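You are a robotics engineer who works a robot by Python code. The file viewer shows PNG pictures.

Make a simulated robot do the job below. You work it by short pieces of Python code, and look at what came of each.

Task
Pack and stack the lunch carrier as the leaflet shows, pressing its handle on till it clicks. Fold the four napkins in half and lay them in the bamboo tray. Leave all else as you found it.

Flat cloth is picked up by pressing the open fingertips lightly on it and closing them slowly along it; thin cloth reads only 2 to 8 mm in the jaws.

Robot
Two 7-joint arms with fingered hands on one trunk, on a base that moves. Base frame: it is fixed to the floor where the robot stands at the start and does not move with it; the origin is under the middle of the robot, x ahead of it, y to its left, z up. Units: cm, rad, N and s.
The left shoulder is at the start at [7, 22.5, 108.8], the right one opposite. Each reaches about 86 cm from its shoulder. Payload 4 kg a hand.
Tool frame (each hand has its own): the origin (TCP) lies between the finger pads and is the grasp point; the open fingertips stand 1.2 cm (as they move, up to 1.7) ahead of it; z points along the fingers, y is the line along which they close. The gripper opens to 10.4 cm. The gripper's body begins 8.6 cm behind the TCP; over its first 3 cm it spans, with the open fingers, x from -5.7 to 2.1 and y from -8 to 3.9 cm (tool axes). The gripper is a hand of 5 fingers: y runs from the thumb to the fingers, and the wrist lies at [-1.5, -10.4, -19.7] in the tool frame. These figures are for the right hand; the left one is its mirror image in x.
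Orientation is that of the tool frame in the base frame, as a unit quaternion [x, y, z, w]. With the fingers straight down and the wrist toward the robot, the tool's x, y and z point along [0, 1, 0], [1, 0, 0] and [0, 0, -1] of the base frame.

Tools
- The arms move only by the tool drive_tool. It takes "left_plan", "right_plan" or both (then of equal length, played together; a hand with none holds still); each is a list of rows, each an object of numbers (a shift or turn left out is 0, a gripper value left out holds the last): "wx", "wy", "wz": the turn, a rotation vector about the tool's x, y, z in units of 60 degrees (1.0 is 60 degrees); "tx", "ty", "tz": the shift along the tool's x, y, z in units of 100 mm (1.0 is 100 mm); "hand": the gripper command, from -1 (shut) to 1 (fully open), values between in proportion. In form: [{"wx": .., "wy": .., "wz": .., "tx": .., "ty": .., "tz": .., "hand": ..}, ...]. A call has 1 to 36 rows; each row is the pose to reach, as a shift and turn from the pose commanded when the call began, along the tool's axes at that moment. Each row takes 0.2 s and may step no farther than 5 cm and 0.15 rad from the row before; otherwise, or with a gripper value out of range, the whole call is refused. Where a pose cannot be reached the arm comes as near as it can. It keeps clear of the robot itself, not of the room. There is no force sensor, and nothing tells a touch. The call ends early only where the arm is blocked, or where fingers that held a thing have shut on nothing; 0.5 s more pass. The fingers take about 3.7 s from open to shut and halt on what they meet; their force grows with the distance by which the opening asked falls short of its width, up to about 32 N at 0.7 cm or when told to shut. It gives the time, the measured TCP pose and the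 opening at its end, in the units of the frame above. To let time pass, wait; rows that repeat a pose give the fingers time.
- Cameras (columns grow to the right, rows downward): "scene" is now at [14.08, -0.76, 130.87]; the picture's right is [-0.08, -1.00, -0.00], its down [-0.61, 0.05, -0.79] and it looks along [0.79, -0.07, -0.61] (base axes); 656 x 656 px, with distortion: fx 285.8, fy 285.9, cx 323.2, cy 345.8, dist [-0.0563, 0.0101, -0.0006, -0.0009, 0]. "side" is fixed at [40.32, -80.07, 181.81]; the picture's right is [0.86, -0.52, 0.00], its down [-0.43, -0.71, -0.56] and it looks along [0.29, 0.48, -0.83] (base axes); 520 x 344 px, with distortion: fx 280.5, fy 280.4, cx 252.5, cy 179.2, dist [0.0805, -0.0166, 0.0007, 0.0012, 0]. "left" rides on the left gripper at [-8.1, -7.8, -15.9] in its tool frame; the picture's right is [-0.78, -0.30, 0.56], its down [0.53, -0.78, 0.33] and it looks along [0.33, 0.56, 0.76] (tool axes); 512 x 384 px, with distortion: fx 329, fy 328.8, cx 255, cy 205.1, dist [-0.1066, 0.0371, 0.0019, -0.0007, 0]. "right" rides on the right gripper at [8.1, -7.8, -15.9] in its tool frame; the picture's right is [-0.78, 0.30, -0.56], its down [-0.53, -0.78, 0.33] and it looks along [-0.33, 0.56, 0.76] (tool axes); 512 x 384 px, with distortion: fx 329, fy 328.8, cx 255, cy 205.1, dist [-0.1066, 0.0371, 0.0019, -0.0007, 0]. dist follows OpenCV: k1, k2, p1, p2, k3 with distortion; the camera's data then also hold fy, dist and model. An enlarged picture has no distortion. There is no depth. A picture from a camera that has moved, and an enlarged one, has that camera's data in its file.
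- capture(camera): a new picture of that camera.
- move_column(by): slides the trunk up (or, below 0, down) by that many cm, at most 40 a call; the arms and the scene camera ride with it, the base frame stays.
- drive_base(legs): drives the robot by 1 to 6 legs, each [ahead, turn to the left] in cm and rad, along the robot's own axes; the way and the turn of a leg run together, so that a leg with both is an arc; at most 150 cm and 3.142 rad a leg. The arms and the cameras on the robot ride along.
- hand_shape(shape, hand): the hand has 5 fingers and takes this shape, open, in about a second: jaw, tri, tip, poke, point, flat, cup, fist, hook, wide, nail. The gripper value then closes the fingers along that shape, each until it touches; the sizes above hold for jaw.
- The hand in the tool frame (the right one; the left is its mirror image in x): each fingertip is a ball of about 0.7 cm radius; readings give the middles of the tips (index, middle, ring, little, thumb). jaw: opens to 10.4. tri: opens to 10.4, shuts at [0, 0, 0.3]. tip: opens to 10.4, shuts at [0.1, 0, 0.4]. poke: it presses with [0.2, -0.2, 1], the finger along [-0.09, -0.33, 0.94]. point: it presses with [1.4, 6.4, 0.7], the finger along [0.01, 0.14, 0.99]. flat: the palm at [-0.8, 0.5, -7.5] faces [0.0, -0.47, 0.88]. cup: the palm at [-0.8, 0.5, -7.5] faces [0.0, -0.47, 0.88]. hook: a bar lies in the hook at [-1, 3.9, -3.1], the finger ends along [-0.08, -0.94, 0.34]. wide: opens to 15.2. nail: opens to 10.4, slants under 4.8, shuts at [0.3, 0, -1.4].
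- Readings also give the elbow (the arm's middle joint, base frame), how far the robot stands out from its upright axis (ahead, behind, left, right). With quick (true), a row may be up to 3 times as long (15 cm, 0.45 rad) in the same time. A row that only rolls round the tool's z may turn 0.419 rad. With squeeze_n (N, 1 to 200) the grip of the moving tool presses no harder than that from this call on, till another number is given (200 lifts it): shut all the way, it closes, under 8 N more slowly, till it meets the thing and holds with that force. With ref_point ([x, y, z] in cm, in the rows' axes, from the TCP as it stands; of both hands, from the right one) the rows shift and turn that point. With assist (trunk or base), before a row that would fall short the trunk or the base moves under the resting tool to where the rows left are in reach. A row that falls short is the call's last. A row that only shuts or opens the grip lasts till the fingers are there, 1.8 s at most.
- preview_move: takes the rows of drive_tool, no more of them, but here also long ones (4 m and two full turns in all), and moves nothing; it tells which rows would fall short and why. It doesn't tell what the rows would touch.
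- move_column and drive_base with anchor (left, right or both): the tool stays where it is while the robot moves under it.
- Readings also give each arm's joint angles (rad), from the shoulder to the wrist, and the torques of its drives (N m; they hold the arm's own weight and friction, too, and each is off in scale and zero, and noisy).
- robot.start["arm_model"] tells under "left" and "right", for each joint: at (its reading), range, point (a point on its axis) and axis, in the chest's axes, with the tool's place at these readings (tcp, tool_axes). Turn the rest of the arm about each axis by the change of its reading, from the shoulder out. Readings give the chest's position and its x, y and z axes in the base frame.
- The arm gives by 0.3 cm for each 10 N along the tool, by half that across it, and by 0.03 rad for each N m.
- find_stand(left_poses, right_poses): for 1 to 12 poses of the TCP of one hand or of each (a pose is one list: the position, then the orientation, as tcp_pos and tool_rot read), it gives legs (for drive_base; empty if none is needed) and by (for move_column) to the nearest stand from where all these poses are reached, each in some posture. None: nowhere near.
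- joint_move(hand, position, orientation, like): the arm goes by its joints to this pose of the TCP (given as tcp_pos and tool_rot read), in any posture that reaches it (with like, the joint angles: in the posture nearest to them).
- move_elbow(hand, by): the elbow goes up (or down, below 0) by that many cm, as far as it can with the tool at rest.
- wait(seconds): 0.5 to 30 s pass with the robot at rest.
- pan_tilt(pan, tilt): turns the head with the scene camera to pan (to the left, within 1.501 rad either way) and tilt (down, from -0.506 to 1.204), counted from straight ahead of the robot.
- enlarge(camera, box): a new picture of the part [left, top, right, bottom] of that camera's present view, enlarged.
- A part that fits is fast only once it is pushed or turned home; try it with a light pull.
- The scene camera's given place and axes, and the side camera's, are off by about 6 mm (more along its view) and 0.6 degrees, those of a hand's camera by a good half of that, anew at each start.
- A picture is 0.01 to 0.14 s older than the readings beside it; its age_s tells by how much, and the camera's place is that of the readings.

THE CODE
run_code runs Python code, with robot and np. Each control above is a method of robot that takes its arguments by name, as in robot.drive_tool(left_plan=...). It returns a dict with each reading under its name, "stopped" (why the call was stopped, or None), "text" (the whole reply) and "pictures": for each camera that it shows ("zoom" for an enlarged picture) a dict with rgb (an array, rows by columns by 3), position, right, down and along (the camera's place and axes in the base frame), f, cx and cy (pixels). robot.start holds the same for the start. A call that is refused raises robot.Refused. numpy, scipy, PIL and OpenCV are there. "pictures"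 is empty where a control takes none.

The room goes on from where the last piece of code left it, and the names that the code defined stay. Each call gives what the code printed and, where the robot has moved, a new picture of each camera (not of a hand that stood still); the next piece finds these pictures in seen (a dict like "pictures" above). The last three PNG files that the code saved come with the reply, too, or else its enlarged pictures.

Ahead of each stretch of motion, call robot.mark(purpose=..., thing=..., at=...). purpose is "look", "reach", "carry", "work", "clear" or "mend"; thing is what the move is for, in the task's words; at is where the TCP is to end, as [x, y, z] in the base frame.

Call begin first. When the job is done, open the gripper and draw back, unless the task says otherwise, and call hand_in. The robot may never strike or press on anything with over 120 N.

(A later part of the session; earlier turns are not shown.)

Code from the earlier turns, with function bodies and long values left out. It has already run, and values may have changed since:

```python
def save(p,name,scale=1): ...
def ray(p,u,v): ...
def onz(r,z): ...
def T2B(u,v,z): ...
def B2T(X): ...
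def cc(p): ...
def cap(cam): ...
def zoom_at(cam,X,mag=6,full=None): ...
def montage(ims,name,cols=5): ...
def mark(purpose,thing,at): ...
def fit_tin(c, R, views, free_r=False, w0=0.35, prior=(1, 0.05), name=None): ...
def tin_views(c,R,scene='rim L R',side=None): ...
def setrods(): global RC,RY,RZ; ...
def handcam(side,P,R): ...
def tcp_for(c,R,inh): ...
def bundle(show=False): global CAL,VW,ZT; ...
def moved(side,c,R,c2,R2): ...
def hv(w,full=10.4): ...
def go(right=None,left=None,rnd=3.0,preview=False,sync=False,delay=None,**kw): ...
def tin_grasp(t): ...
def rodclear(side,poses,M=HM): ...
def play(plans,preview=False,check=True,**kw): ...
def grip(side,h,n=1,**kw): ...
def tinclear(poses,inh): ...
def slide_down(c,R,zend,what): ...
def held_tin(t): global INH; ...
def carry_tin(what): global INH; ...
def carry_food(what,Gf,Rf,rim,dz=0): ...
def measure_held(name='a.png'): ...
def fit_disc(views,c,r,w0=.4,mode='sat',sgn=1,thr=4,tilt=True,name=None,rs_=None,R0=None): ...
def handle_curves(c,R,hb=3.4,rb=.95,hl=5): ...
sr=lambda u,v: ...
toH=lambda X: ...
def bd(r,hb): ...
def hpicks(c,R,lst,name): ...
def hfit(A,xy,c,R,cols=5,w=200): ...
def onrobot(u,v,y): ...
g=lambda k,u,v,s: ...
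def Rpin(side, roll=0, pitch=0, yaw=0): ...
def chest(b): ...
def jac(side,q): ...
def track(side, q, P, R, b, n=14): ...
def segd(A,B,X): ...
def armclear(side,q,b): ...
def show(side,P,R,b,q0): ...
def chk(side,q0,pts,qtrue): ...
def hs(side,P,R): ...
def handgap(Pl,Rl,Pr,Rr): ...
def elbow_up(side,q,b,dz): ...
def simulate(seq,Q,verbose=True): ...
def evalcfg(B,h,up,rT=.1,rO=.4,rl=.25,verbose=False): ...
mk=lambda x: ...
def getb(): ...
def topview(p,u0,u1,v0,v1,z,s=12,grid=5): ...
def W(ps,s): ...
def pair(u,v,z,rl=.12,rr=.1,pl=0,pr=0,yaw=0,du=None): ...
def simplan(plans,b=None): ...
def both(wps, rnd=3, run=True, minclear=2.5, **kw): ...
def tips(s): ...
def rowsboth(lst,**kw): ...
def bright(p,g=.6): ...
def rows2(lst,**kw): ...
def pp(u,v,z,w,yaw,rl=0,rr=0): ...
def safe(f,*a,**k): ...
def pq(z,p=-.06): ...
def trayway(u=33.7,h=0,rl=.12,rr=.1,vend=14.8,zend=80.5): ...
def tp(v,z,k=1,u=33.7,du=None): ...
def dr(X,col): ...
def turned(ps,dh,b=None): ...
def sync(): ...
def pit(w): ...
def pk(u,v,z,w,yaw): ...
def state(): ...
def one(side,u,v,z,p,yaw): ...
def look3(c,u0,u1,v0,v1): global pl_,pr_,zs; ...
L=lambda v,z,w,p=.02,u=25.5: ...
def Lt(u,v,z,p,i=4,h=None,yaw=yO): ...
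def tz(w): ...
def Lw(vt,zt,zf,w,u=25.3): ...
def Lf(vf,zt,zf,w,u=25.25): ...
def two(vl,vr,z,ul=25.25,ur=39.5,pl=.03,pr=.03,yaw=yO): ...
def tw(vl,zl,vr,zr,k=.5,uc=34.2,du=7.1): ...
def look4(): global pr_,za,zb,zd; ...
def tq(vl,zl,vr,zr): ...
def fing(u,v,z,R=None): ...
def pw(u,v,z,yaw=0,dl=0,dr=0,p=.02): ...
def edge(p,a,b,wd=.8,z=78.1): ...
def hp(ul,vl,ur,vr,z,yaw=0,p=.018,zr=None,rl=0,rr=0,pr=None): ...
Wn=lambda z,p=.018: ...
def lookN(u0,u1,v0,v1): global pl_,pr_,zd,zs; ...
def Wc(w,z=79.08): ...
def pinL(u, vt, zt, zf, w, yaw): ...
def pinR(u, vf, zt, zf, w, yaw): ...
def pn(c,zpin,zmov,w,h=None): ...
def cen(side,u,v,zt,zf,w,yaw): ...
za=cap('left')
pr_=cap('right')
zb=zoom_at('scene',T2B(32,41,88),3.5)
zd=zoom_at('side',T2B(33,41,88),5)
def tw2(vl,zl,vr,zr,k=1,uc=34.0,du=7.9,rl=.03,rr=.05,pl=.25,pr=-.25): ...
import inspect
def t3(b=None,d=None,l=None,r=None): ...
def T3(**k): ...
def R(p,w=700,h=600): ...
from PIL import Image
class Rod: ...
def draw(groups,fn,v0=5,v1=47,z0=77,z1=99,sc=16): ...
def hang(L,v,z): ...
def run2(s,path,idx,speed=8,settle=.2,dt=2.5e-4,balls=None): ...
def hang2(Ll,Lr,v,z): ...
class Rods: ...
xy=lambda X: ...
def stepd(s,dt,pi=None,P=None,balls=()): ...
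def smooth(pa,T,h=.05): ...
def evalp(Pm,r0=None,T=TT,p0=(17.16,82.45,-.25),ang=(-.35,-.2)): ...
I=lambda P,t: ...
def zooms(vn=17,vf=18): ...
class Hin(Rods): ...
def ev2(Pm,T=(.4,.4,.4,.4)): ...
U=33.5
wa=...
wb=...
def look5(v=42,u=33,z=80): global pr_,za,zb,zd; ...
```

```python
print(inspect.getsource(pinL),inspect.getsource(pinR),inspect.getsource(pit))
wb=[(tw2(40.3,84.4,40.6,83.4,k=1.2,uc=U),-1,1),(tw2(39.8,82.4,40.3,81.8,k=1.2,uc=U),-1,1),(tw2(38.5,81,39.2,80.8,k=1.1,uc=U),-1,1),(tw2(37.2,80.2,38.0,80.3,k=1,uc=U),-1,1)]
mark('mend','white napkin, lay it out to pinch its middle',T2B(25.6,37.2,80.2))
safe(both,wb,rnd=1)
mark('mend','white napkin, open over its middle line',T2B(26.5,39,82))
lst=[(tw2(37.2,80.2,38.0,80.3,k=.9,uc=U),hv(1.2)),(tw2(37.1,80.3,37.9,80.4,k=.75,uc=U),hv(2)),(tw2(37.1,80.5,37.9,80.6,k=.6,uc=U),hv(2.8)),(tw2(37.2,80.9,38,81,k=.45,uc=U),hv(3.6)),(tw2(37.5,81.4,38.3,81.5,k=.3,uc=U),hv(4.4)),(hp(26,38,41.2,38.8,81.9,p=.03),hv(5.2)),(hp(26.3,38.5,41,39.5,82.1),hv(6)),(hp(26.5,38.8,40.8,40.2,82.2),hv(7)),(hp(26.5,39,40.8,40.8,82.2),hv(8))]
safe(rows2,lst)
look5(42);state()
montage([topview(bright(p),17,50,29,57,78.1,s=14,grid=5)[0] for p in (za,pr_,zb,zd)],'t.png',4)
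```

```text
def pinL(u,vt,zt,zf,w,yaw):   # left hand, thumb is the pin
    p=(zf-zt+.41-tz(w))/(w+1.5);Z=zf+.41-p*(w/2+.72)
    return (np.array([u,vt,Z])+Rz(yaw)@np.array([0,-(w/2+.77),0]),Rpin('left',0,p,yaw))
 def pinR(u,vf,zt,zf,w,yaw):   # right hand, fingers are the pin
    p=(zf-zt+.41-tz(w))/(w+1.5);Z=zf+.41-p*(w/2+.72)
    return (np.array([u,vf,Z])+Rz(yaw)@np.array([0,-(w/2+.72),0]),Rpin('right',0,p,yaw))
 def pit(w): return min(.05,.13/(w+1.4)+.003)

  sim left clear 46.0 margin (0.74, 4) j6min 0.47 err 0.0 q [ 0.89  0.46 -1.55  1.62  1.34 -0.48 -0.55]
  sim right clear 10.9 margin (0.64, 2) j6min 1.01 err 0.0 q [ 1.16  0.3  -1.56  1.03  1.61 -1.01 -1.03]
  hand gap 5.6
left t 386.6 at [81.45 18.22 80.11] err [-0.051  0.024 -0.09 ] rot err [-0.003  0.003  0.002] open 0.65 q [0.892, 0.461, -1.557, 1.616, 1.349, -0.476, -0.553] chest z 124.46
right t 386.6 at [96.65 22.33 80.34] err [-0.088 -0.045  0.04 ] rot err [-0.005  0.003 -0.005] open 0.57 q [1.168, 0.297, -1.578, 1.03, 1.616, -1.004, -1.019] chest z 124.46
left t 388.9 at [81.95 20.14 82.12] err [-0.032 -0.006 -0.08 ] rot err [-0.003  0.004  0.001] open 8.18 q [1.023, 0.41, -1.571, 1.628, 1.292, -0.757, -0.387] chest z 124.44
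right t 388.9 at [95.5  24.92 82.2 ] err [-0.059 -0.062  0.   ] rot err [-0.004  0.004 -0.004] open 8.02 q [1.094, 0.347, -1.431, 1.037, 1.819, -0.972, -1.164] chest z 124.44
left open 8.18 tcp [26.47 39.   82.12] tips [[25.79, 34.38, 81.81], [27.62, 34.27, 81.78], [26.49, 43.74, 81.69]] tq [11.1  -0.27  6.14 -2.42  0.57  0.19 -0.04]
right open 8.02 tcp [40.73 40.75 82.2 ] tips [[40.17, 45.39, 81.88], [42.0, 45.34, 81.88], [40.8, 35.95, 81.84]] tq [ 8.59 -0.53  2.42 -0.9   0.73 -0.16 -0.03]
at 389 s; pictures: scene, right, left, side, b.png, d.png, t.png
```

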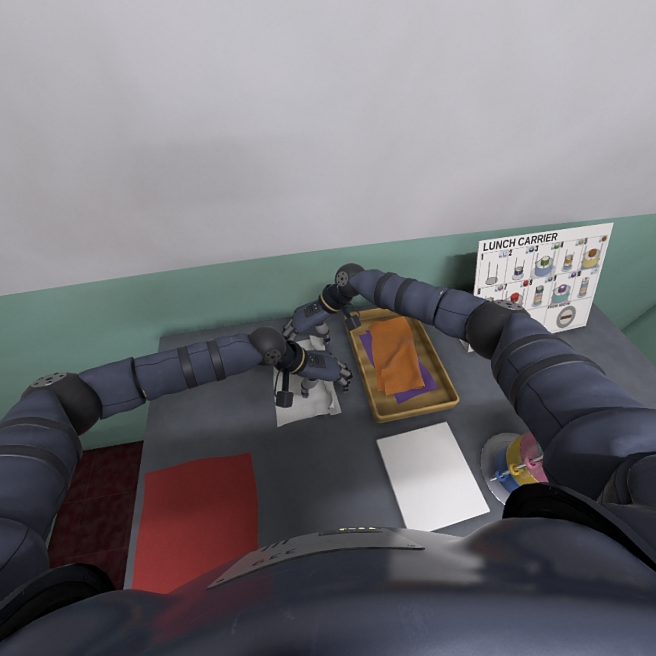

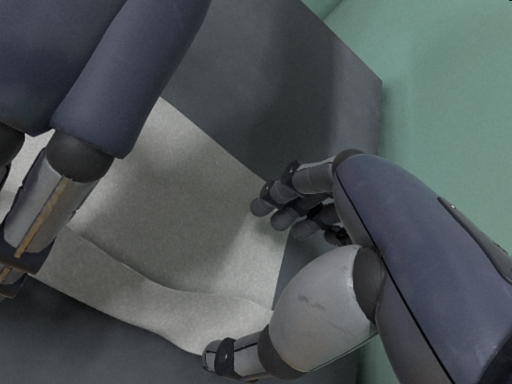

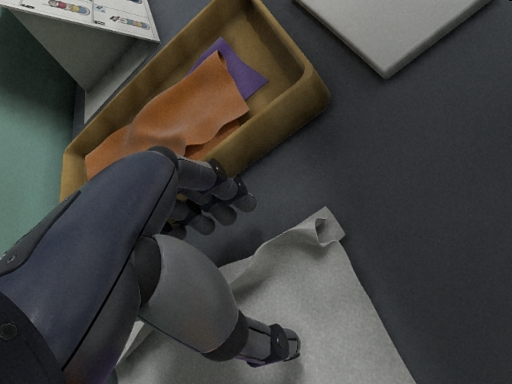

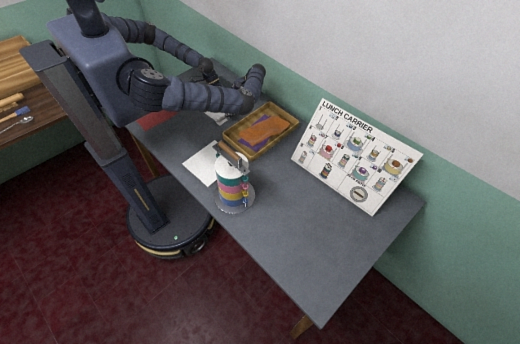

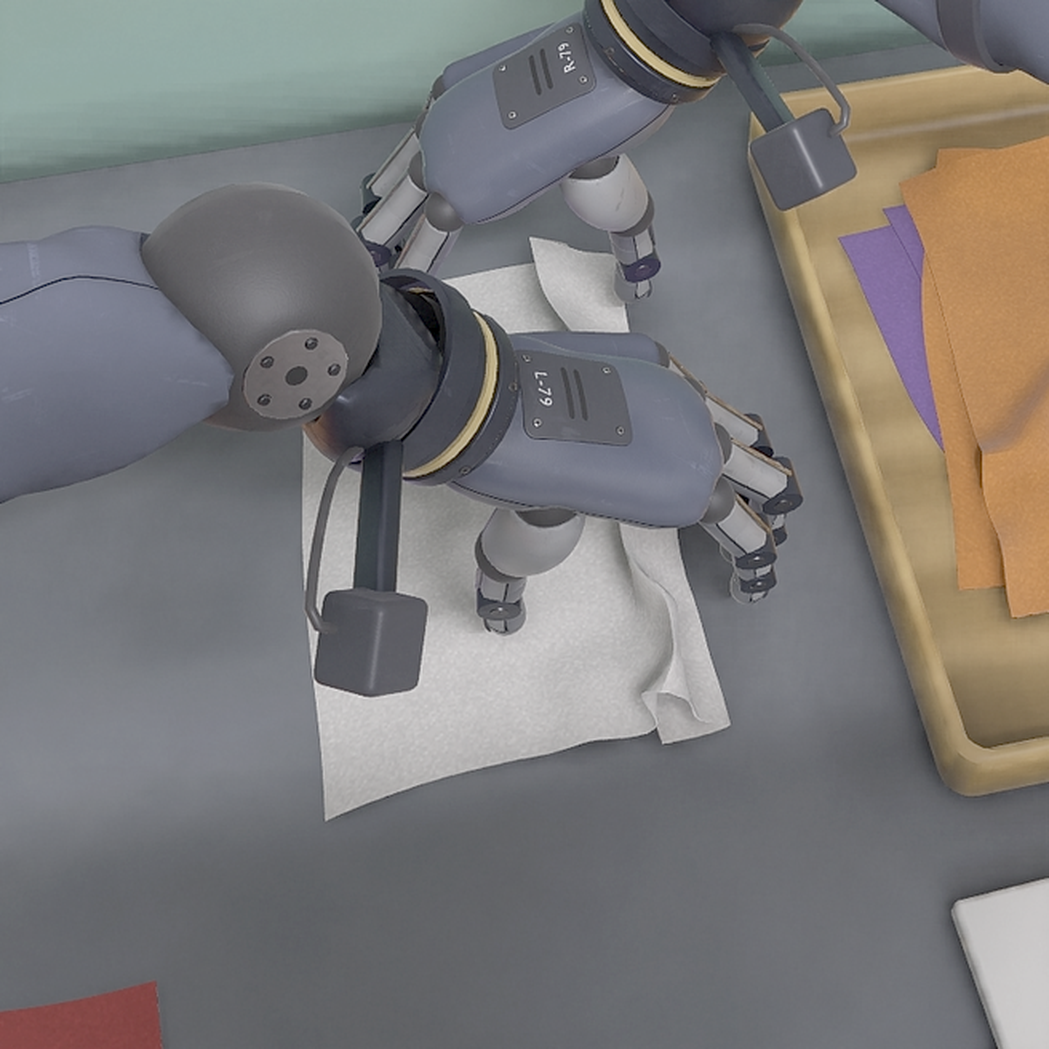

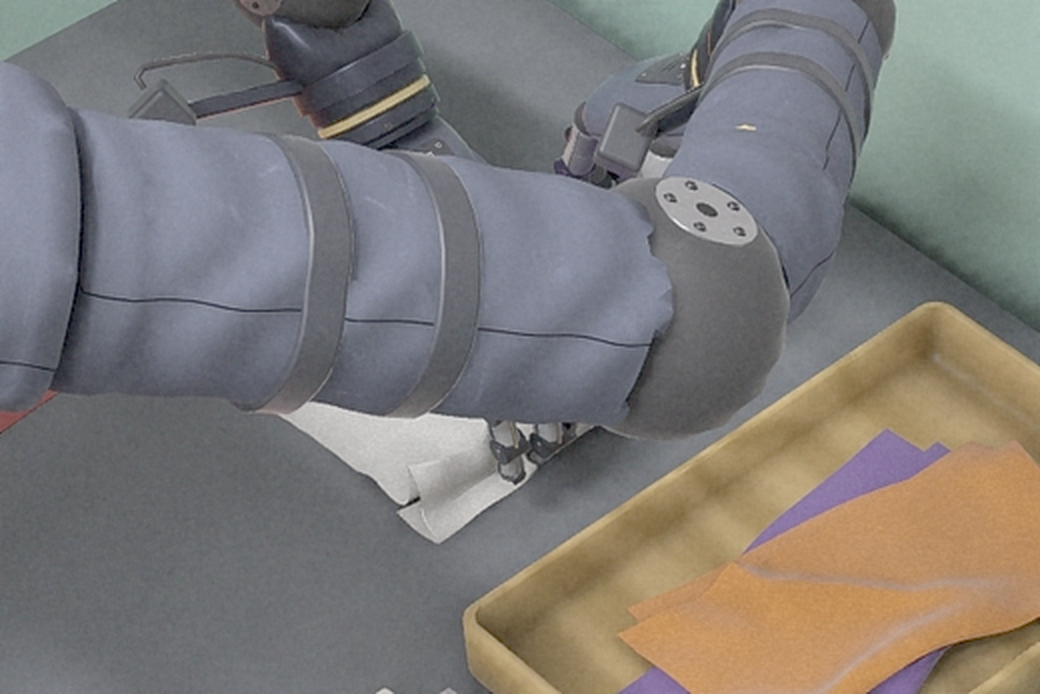

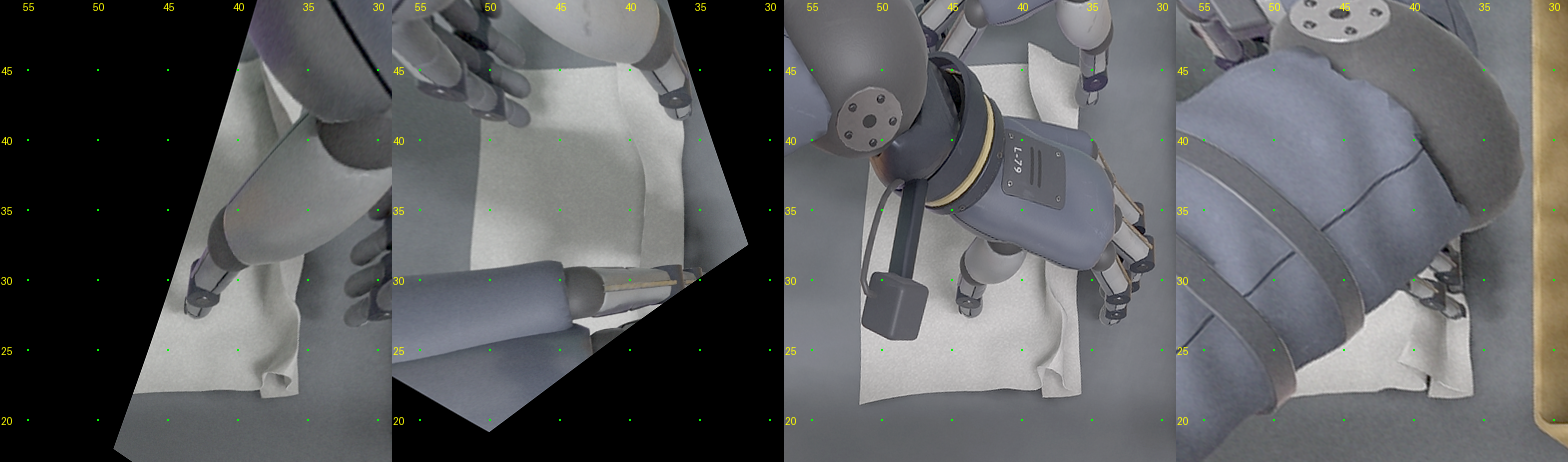

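```python
z1=zoom_at('scene',T2B(25,38,79),12);z2=zoom_at('left',T2B(25,38,79),3);z3=zoom_at('left',T2B(40,39,79),3);z4=zoom_at('scene',T2B(43,38,79),12);z5=zoom_at('side',T2B(24,38,79),10);z6=zoom_at('right',T2B(38,39,78.5),2)
Image.fromarray(np.hstack([R(z1),R(z4)])).save('a.png')
Image.fromarray(np.hstack([R(z2),R(z3)])).save('b2.png')
Image.fromarray(np.vstack([R(z5),R(z6)])).save('c.png')
print('A near',T3(b=(643,694),d=(410,466),l=(630,442)))
print('A far',T3(b=(530,237),r=(273,311)))
print('fold near',T3(b=(731,725),d=(438,542),l=(650,413)))
print('tip near',T3(b=(663,744),d=(397,513),l=(690,470)))
for p in((326,821),): print(B2T(onz(ray(cc(zb),p[0]/1.6,p[1]/1.6),78.1)).round(2))
for p in((161,97),(220,150),(265,182)): print(B2T(onz(ray(cc(pr_),*p),78.1)).round(2))
for z in (78.7,79.5): print(z,[B2T(onz(ray(cc(pr_),*p),z)).round(1) for p in((80,234),(130,267),(170,288),(230,296),(272,311))])
```

```text
A near (array([22.39, 38.56, 81.3 ]), [0.61, 0.29, 0.45])
A far (array([43.79, 39.77, 81.51]), [0.43, 0.43])
fold near (array([21.88, 35.8 , 78.13]), [0.03, 0.03, 0.04])
tip near (array([21.52, 38.56, 78.44]), [0.02, 0.04, 0.06])
[21.11 51.6  78.1 ]
[30.88 51.44 78.1 ]
[36.83 50.55 78.1 ]
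[41.48 50.59 78.1 ]
78.7 [array([31.9, 39.1, 78.7]), array([35.1, 38.8, 78.7]), array([37.7, 38.9, 78.7]), array([41.6, 40.2, 78.7]), array([45.1, 40.7, 78.7])]
79.5 [array([31.9, 38.9, 79.5]), array([35. , 38.6, 79.5]), array([37.5, 38.6, 79.5]), array([41.2, 39.9, 79.5]), array([44.5, 40.4, 79.5])]
at 389 s; pictures: a.png, b2.png, c.png
```

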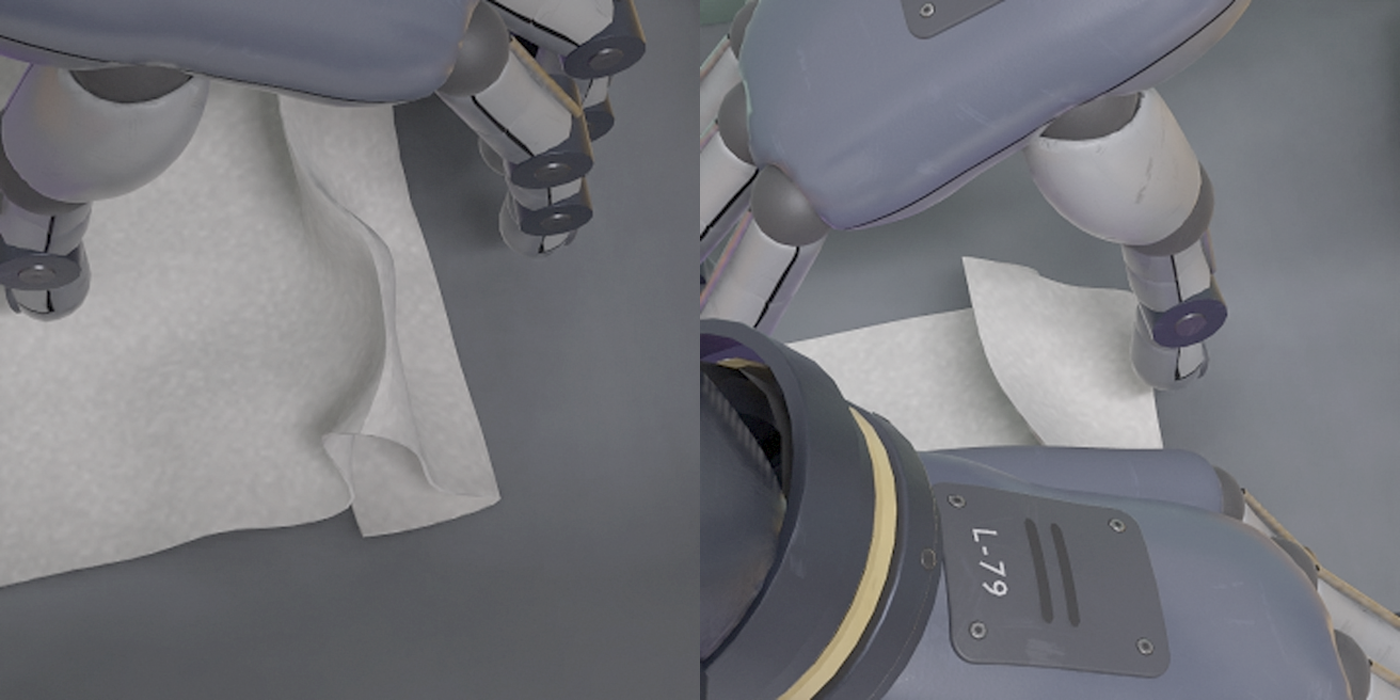

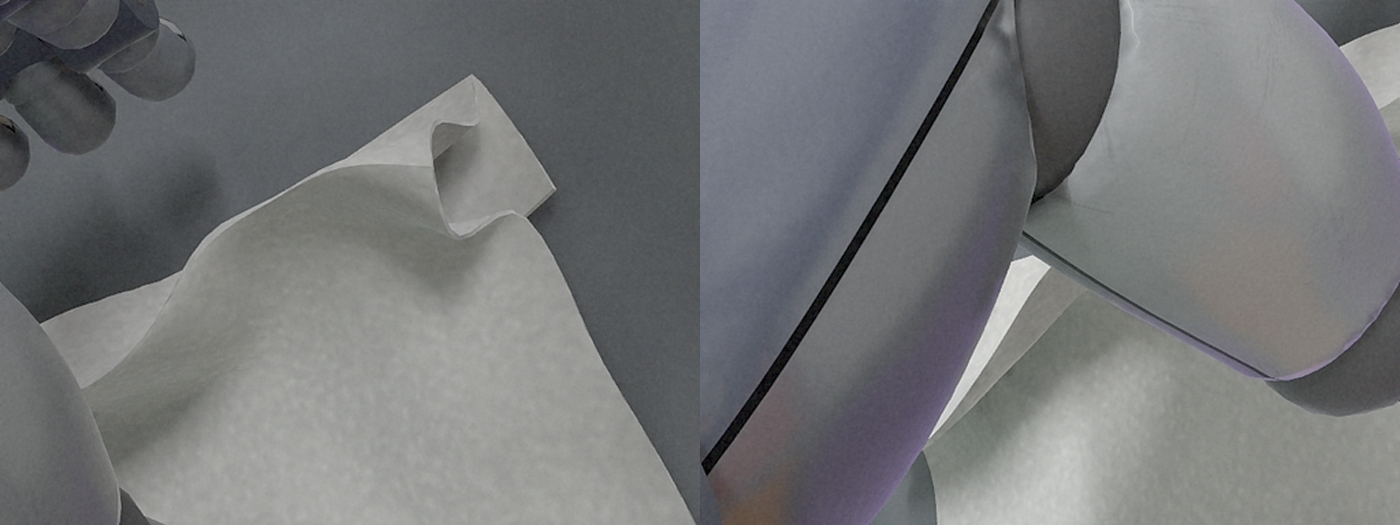

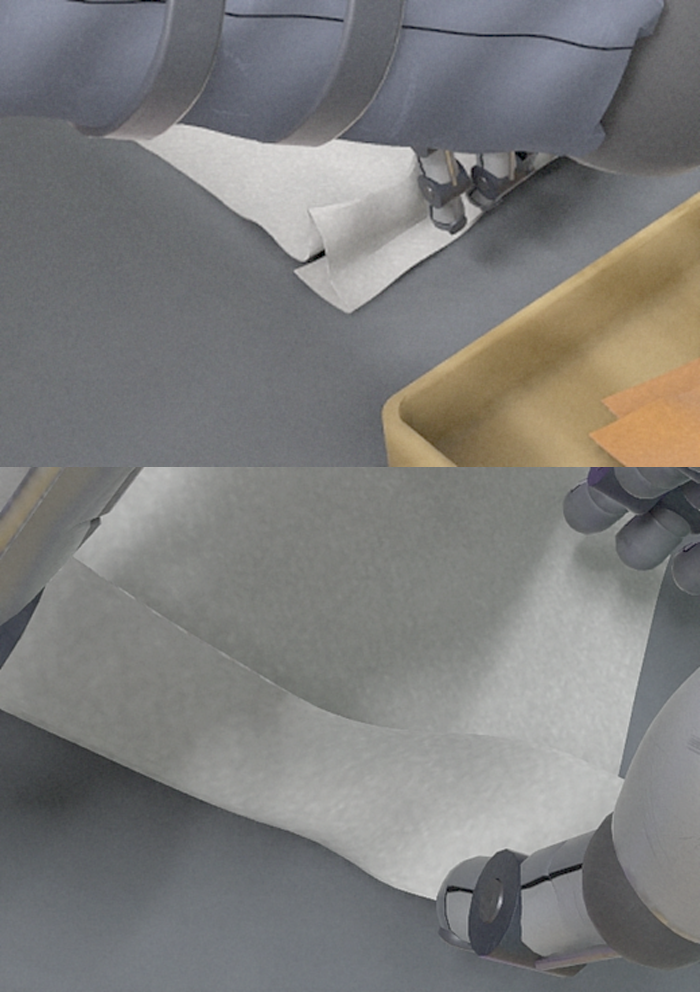

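```python
def L_(u,vf,zt,zf,w,yaw=0): return cen('left',u,vf+w/2+.72,zt,zf,w,yaw)      # by the fingers' v
def R_(u,vt,zt,zf,w,yaw=0): return cen('right',u,vt+w/2+.77,zt,zf,w,yaw)     # by the thumb's v
def P2(a,b): return ({'left':L_(*a),'right':R_(*b)},(hv(a[4]),hv(b[4])))
lst=[P2((26.5,35.6,82.5,82.5,7.4),(41,37,82.4,82.4,7.9)),P2((26.5,37.6,82.8,82.8,6.7),(41.3,38.8,82.7,82.7,7.8)),P2((26.5,39.8,82.4,82.4,6.1),(41.6,40.7,82.3,82.3,7.6)),P2((26.5,40.9,81.1,81,5.7),(41.8,41.6,80.9,81,7.5)),
     P2((26.5,41,79.9,79.7,5.7),(41.8,41.7,79.6,79.9,7.5)),P2((26.5,40.4,79.6,79.2,5.7),(41.8,41,79.1,79.5,7.5)),P2((26.5,39.3,79.6,79.2,5.7),(41.8,39.7,79.1,79.5,7.5)),P2((26.5,38.2,79.6,79.3,5.7),(41.8,38.4,79.2,79.5,7.5)),
     P2((26.5,37.3,79.6,79.5,5.7),(41.7,37.1,79.45,79.5,7.5)),P2((26.5,36.6,79.6,79.65,5.7),(41.5,36,79.65,79.5,7.5))]
mark('mend','white napkin, brush the old ridge aside',T2B(26.5,40.2,80))
safe(rows2,lst)
def lookT(v=40,u0=17,u1=50):
    look5(v);montage([topview(bright(p),u0,u1,v-13,v+15,78.1,s=14,grid=5)[0] for p in (za,pr_,zb,zd)],'t.png',4)
lookT();state()
```

```text
left t 391.3 at [81.68 21.33 79.88] err [-0.05   0.042 -0.082] rot err [ 0.002 -0.003 -0.001] open 5.83 q [0.984, 0.433, -1.583, 1.6, 1.3, -0.712, -0.452] chest z 124.45
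right t 391.3 at [96.23 24.82 79.82] err [-0.073 -0.04  -0.071] rot err [-0.001  0.006 -0.003] open 7.7 q [1.065, 0.293, -1.421, 0.92, 1.824, -0.977, -1.243] chest z 124.45
left open 5.83 tcp [26.46 40.22 79.88] tips [[25.9, 36.69, 79.53], [27.62, 36.55, 79.63], [26.44, 43.91, 79.53]] tq [10.2  -0.42  5.71 -2.12  0.74  0.25 -0.1 ]
right open 7.7 tcp [41.42 40.5  79.82] tips [[40.79, 45.02, 79.49], [42.57, 44.88, 79.35], [41.41, 35.99, 79.53]] tq [ 8.84 -1.65  1.76 -1.37  0.75 -0.32  0.  ]
at 391 s; pictures: scene, right, left, side, b.png, d.png, t.png
```

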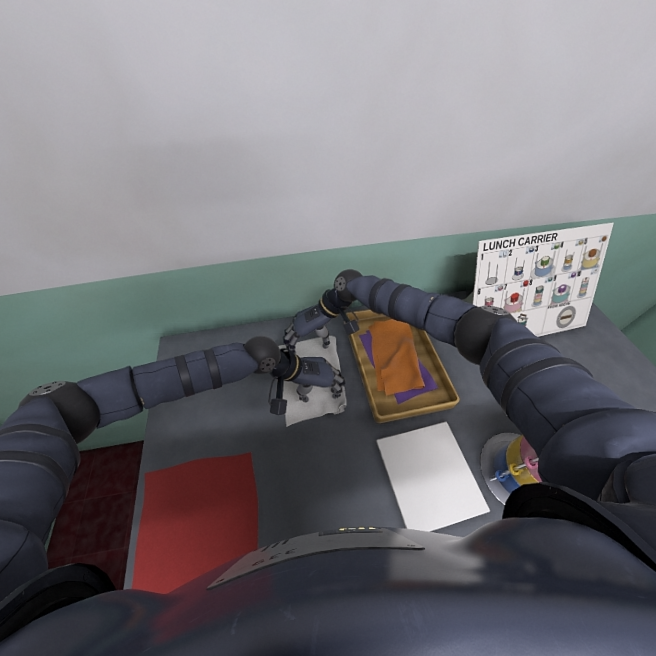

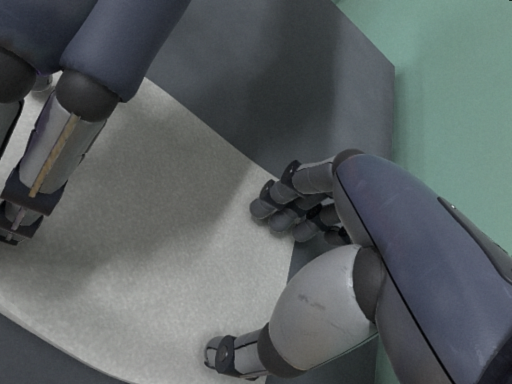

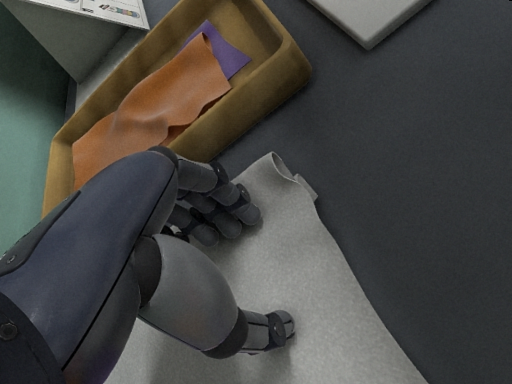

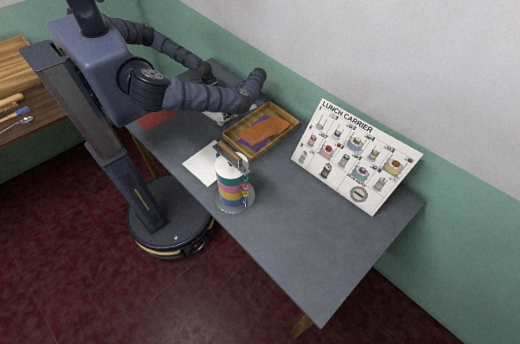

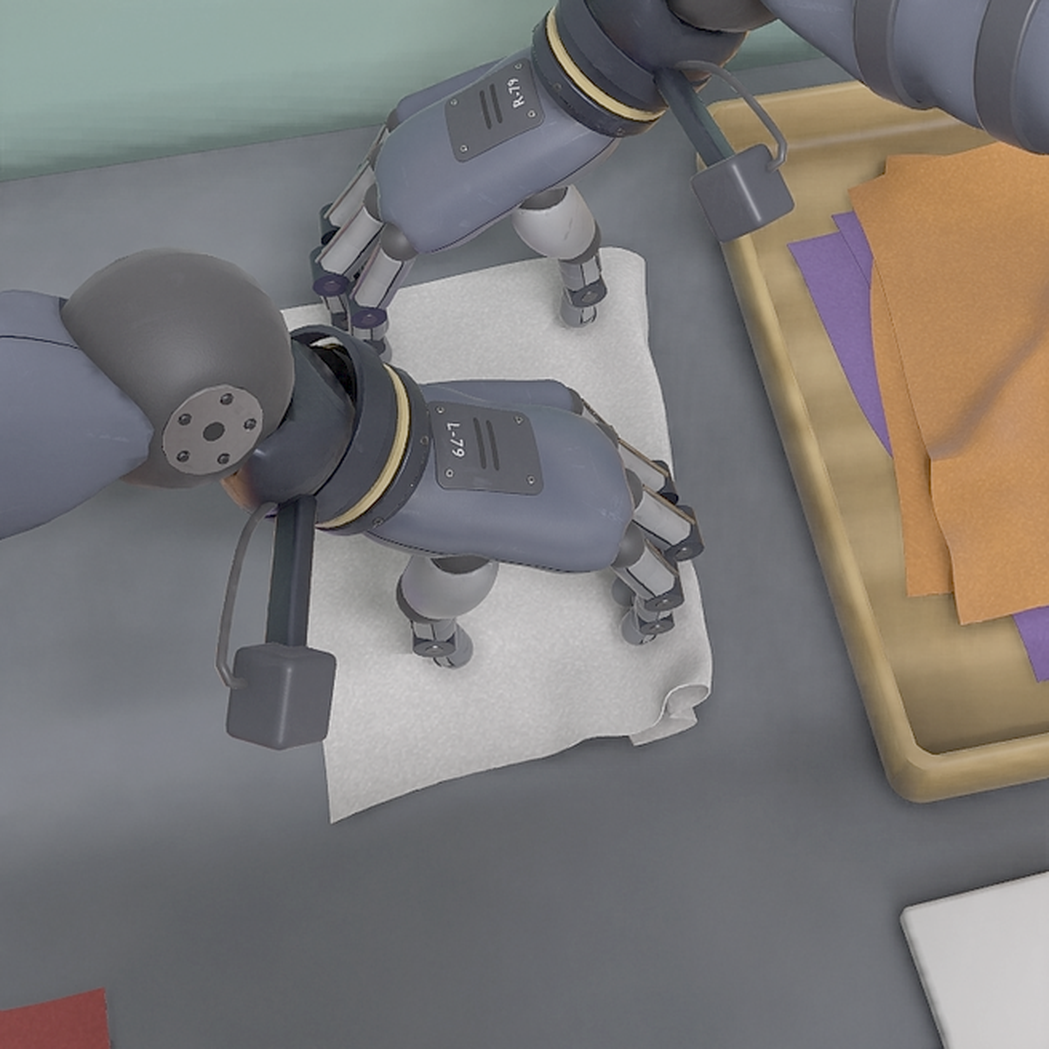

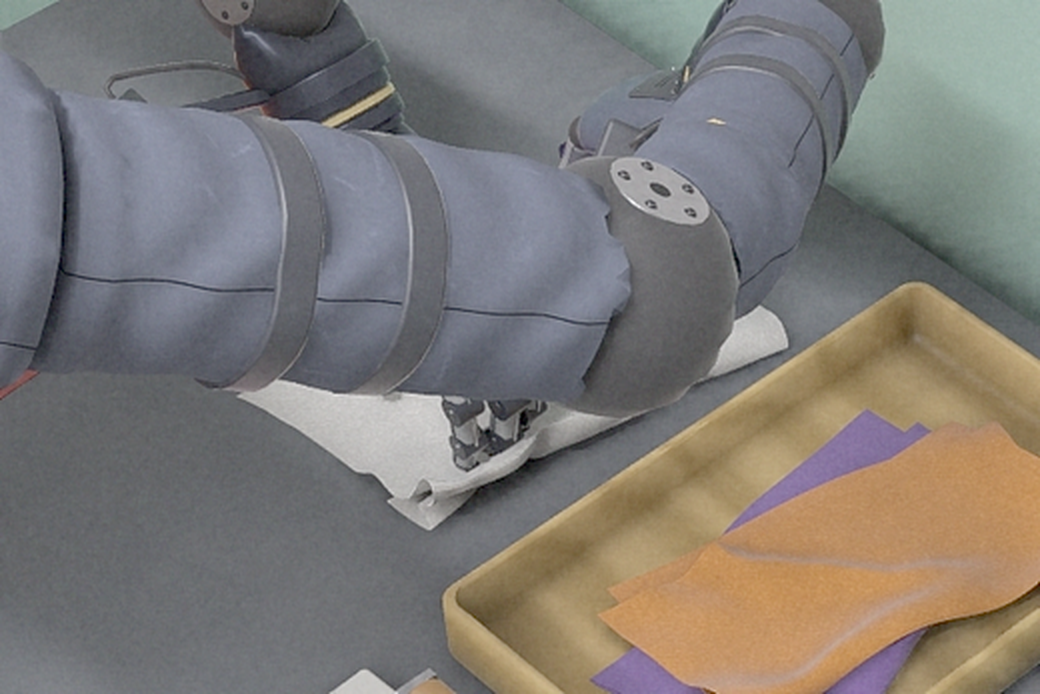

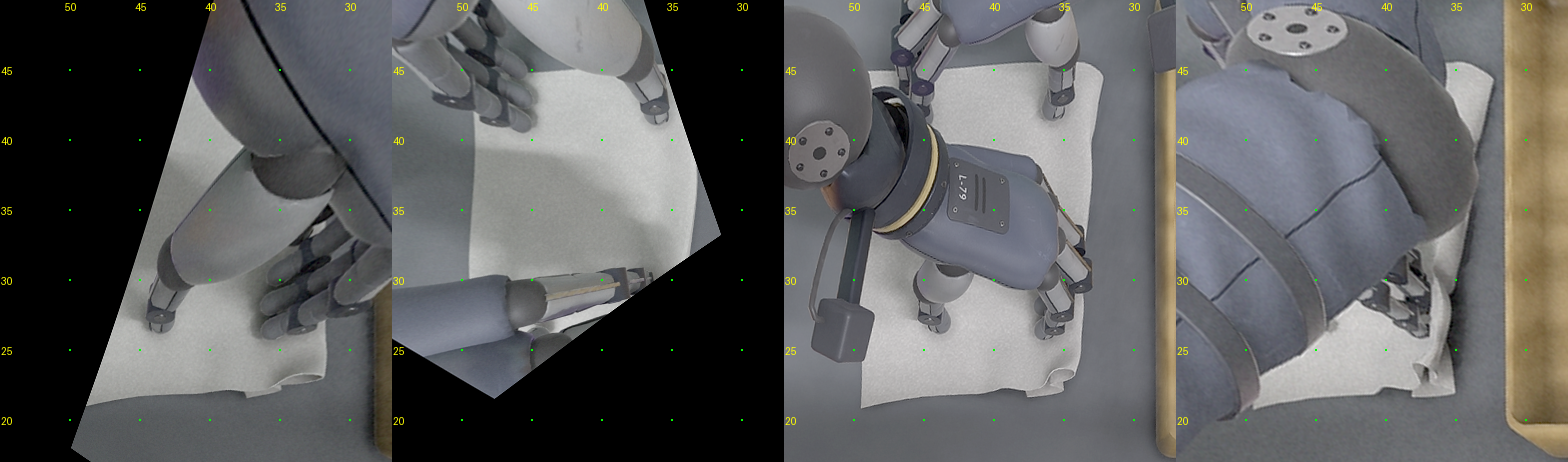

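```python
def both_rows(a,b): return ({'left':a[0],'right':b[0]},(hv(a[1]),hv(b[1])))
Lh=(L_(26.5,34.3,80.4,81,5.7),5.7)
lst=[both_rows((L_(26.5,36,80.2,80.5,5.7),5.7),(R_(41.2,35.4,80.4,80.2,8),8)),both_rows((L_(26.5,34.8,80.4,81,5.7),5.7),(R_(40.8,34.3,80.3,80,8),8)),
     both_rows(Lh,(R_(40.7,34.0,79.5,79.3,8),8)),both_rows(Lh,(R_(40.7,34.0,79.0,78.85,8),8)),both_rows(Lh,(R_(40.7,34.0,78.78,78.66,8),8))]
mark('reach','white napkin',T2B(40.7,38.8,79.1))
safe(rows2,lst);state()
vf=34.0+8+1.49
lst=[both_rows(Lh,(pinR(40.7,vf,78.78,78.66,w,0),w)) for w in np.arange(7.6,4.7,-.4)]
mark('work','white napkin, raise a ridge on its middle line',T2B(40.7,40.3,79.1))
safe(rows2,lst)
lookT();state()
```

```text
left t 392.9 at [82.16 19.06 80.91] err [-0.065  0.018 -0.13 ] rot err [0.005 0.004 0.002] open 5.83 q [0.967, 0.407, -1.553, 1.587, 1.337, -0.674, -0.485] chest z 124.46
right t 392.9 at [95.89 22.92 79.22] err [-0.009 -0.058  0.19 ] rot err [-0.003  0.003 -0.005] open 7.97 q [1.042, 0.344, -1.407, 0.963, 1.817, -0.974, -1.257] chest z 124.46
left open 5.83 tcp [26.44 37.9  80.91] tips [[25.89, 34.35, 80.82], [27.61, 34.23, 80.92], [26.41, 41.56, 80.3]] tq [11.04 -0.16  5.53 -2.17  0.57  0.18 -0.03]
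right open 7.97 tcp [40.68 38.71 79.22] tips [[40.07, 43.06, 78.69], [41.83, 43.32, 78.89], [40.81, 34.22, 78.83]] tq [ 6.23 -0.93  0.01 -1.13  0.53 -0.22  0.06]
left t 395.0 at [82.17 19.07 80.91] err [-0.055  0.028 -0.13 ] rot err [0.005 0.004 0.002] open 5.83 q [0.967, 0.407, -1.553, 1.587, 1.337, -0.674, -0.485] chest z 124.44
right t 395.0 at [95.48 24.49 79.13] err [-0.074 -0.051  0.069] rot err [-0.003  0.001 -0.005] open 3.89 q [1.044, 0.312, -1.415, 0.958, 1.794, -0.962, -1.222] chest z 124.44
left open 5.83 tcp [26.45 37.91 80.91] tips [[25.9, 34.36, 80.82], [27.62, 34.23, 80.92], [26.42, 41.57, 80.3]] tq [11.11 -0.43  5.61 -1.91  0.57  0.18  0.02]
right open 3.89 tcp [40.62 40.34 79.13] tips [[40.0, 42.79, 78.92], [41.73, 43.37, 78.87], [40.59, 38.72, 79.02]] tq [ 7.35 -0.62  1.32 -1.82  0.43 -0.24 -0.07]
at 395 s; pictures: scene, right, left, side, b.png, d.png, t.png
```

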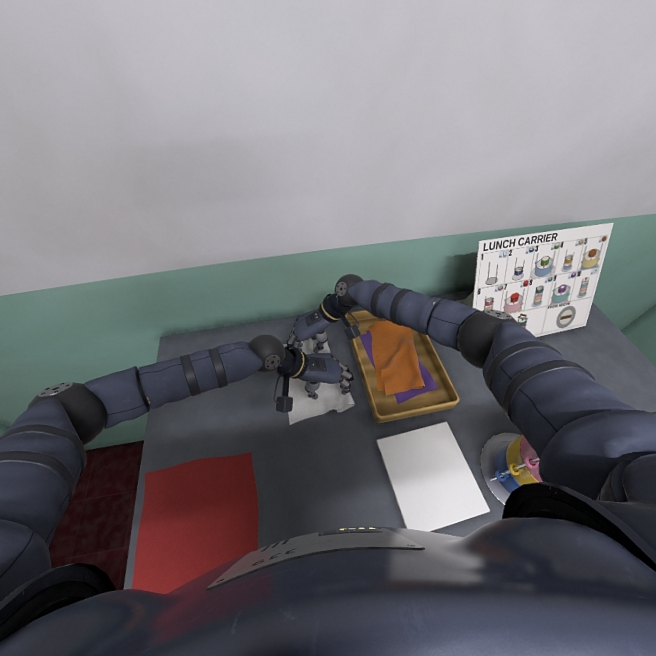

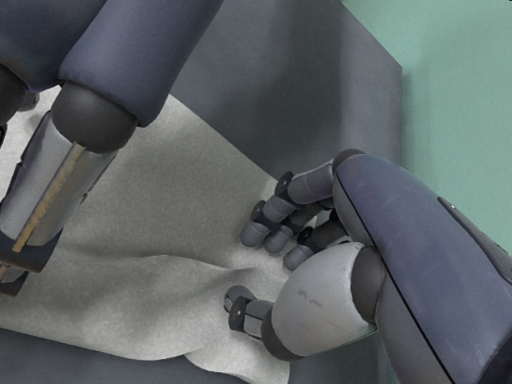

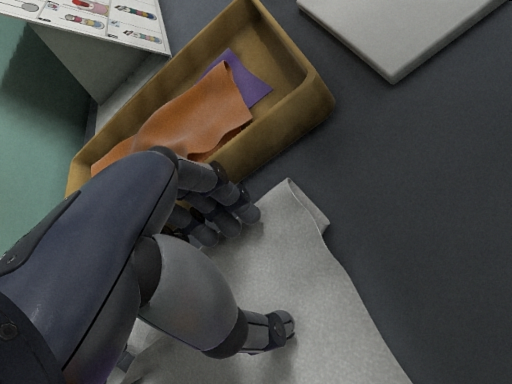

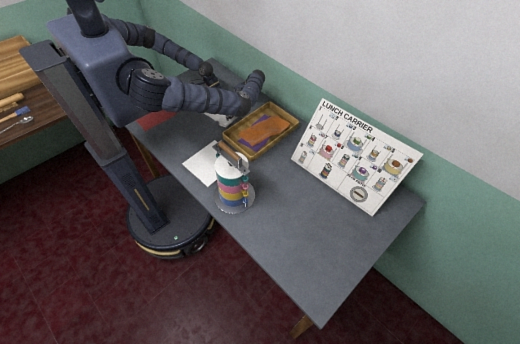

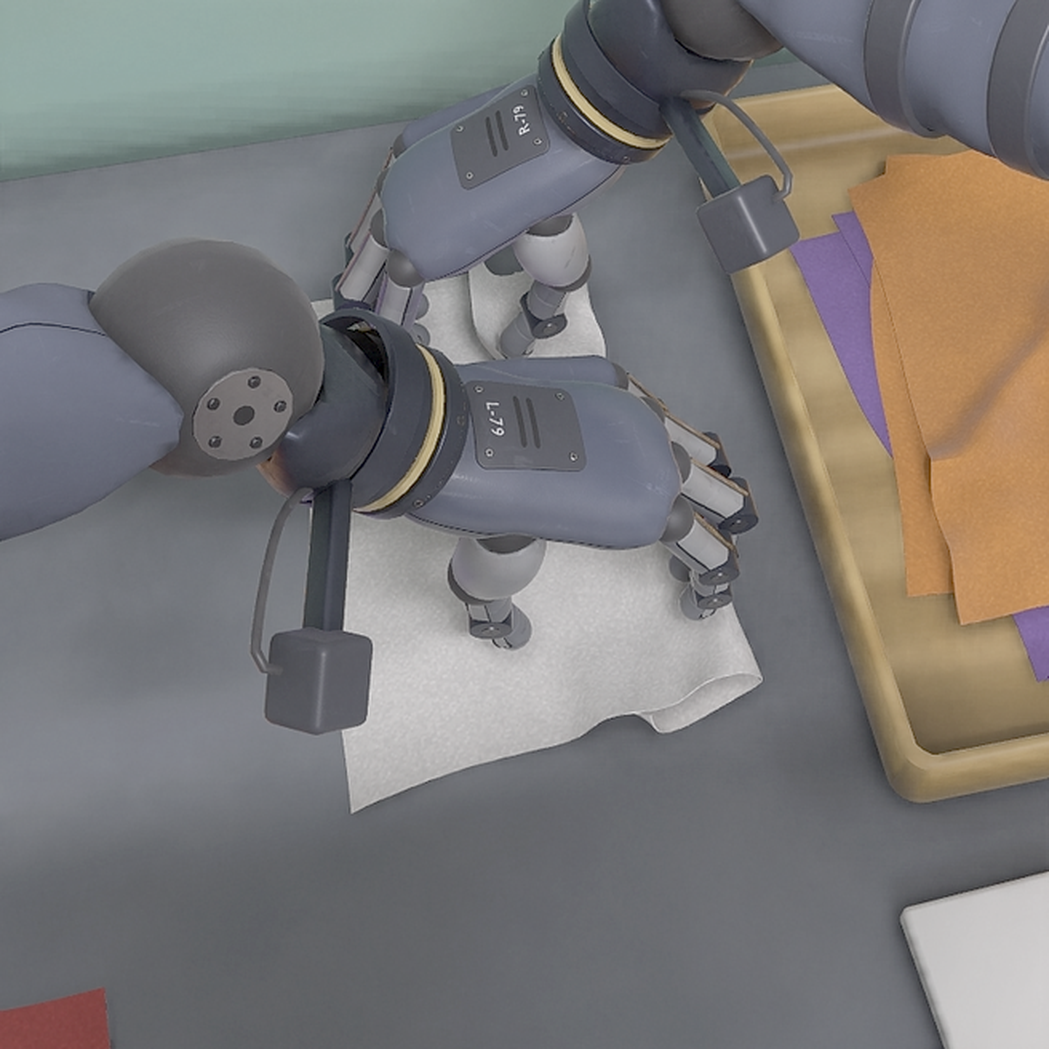

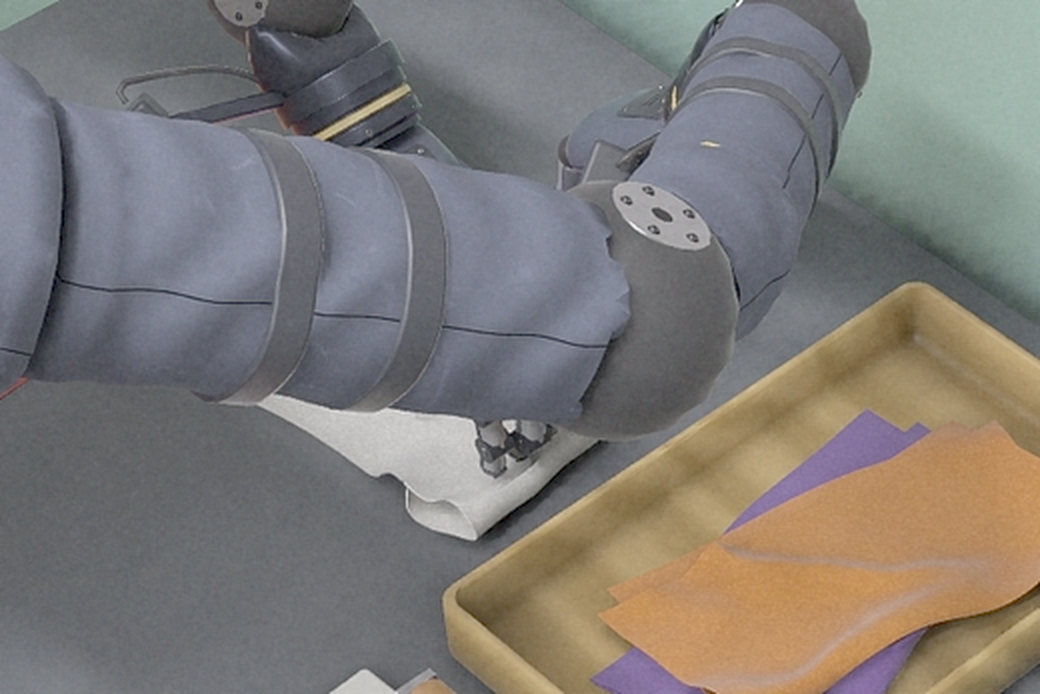

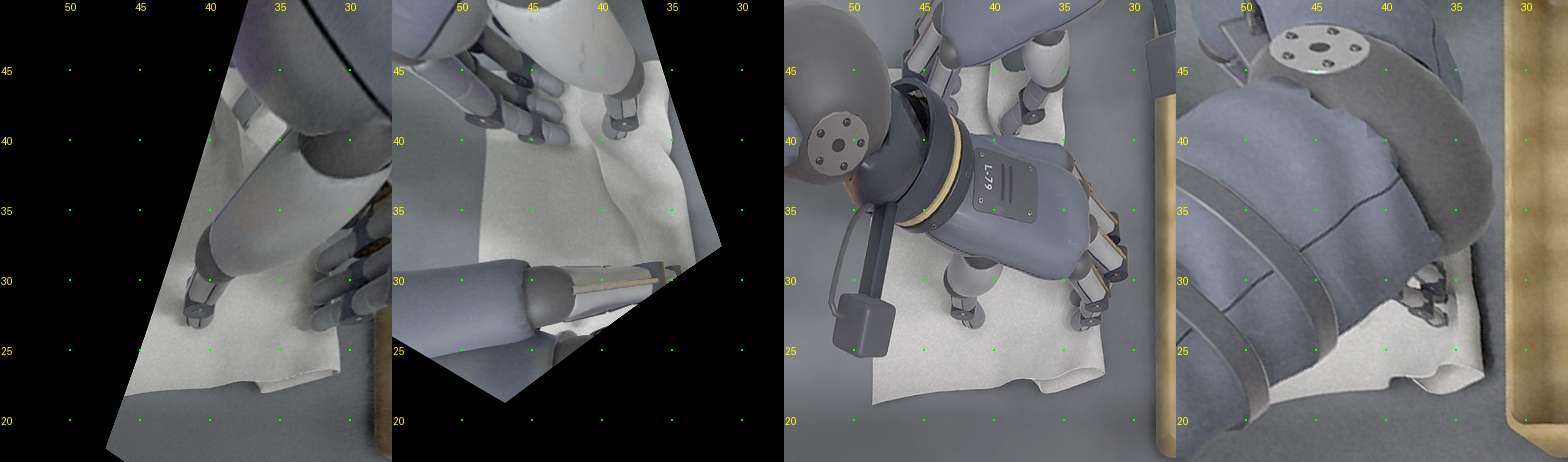

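```python
z1=zoom_at('scene',T2B(25,37,79),10);z2=zoom_at('left',T2B(27,37,79),2.2);z3=zoom_at('left',T2B(40,40,79),3);z4=zoom_at('scene',T2B(43,39,79),12);z6=zoom_at('right',T2B(37,39,78.5),1.6)
Image.fromarray(np.hstack([R(z1),R(z4)])).save('a.png')
Image.fromarray(np.hstack([R(z2),R(z3)])).save('b2.png')
Image.fromarray(R(z6,1100)).save('c.png')
```

```text
at 396 s; pictures: a.png, b2.png, c.png
```

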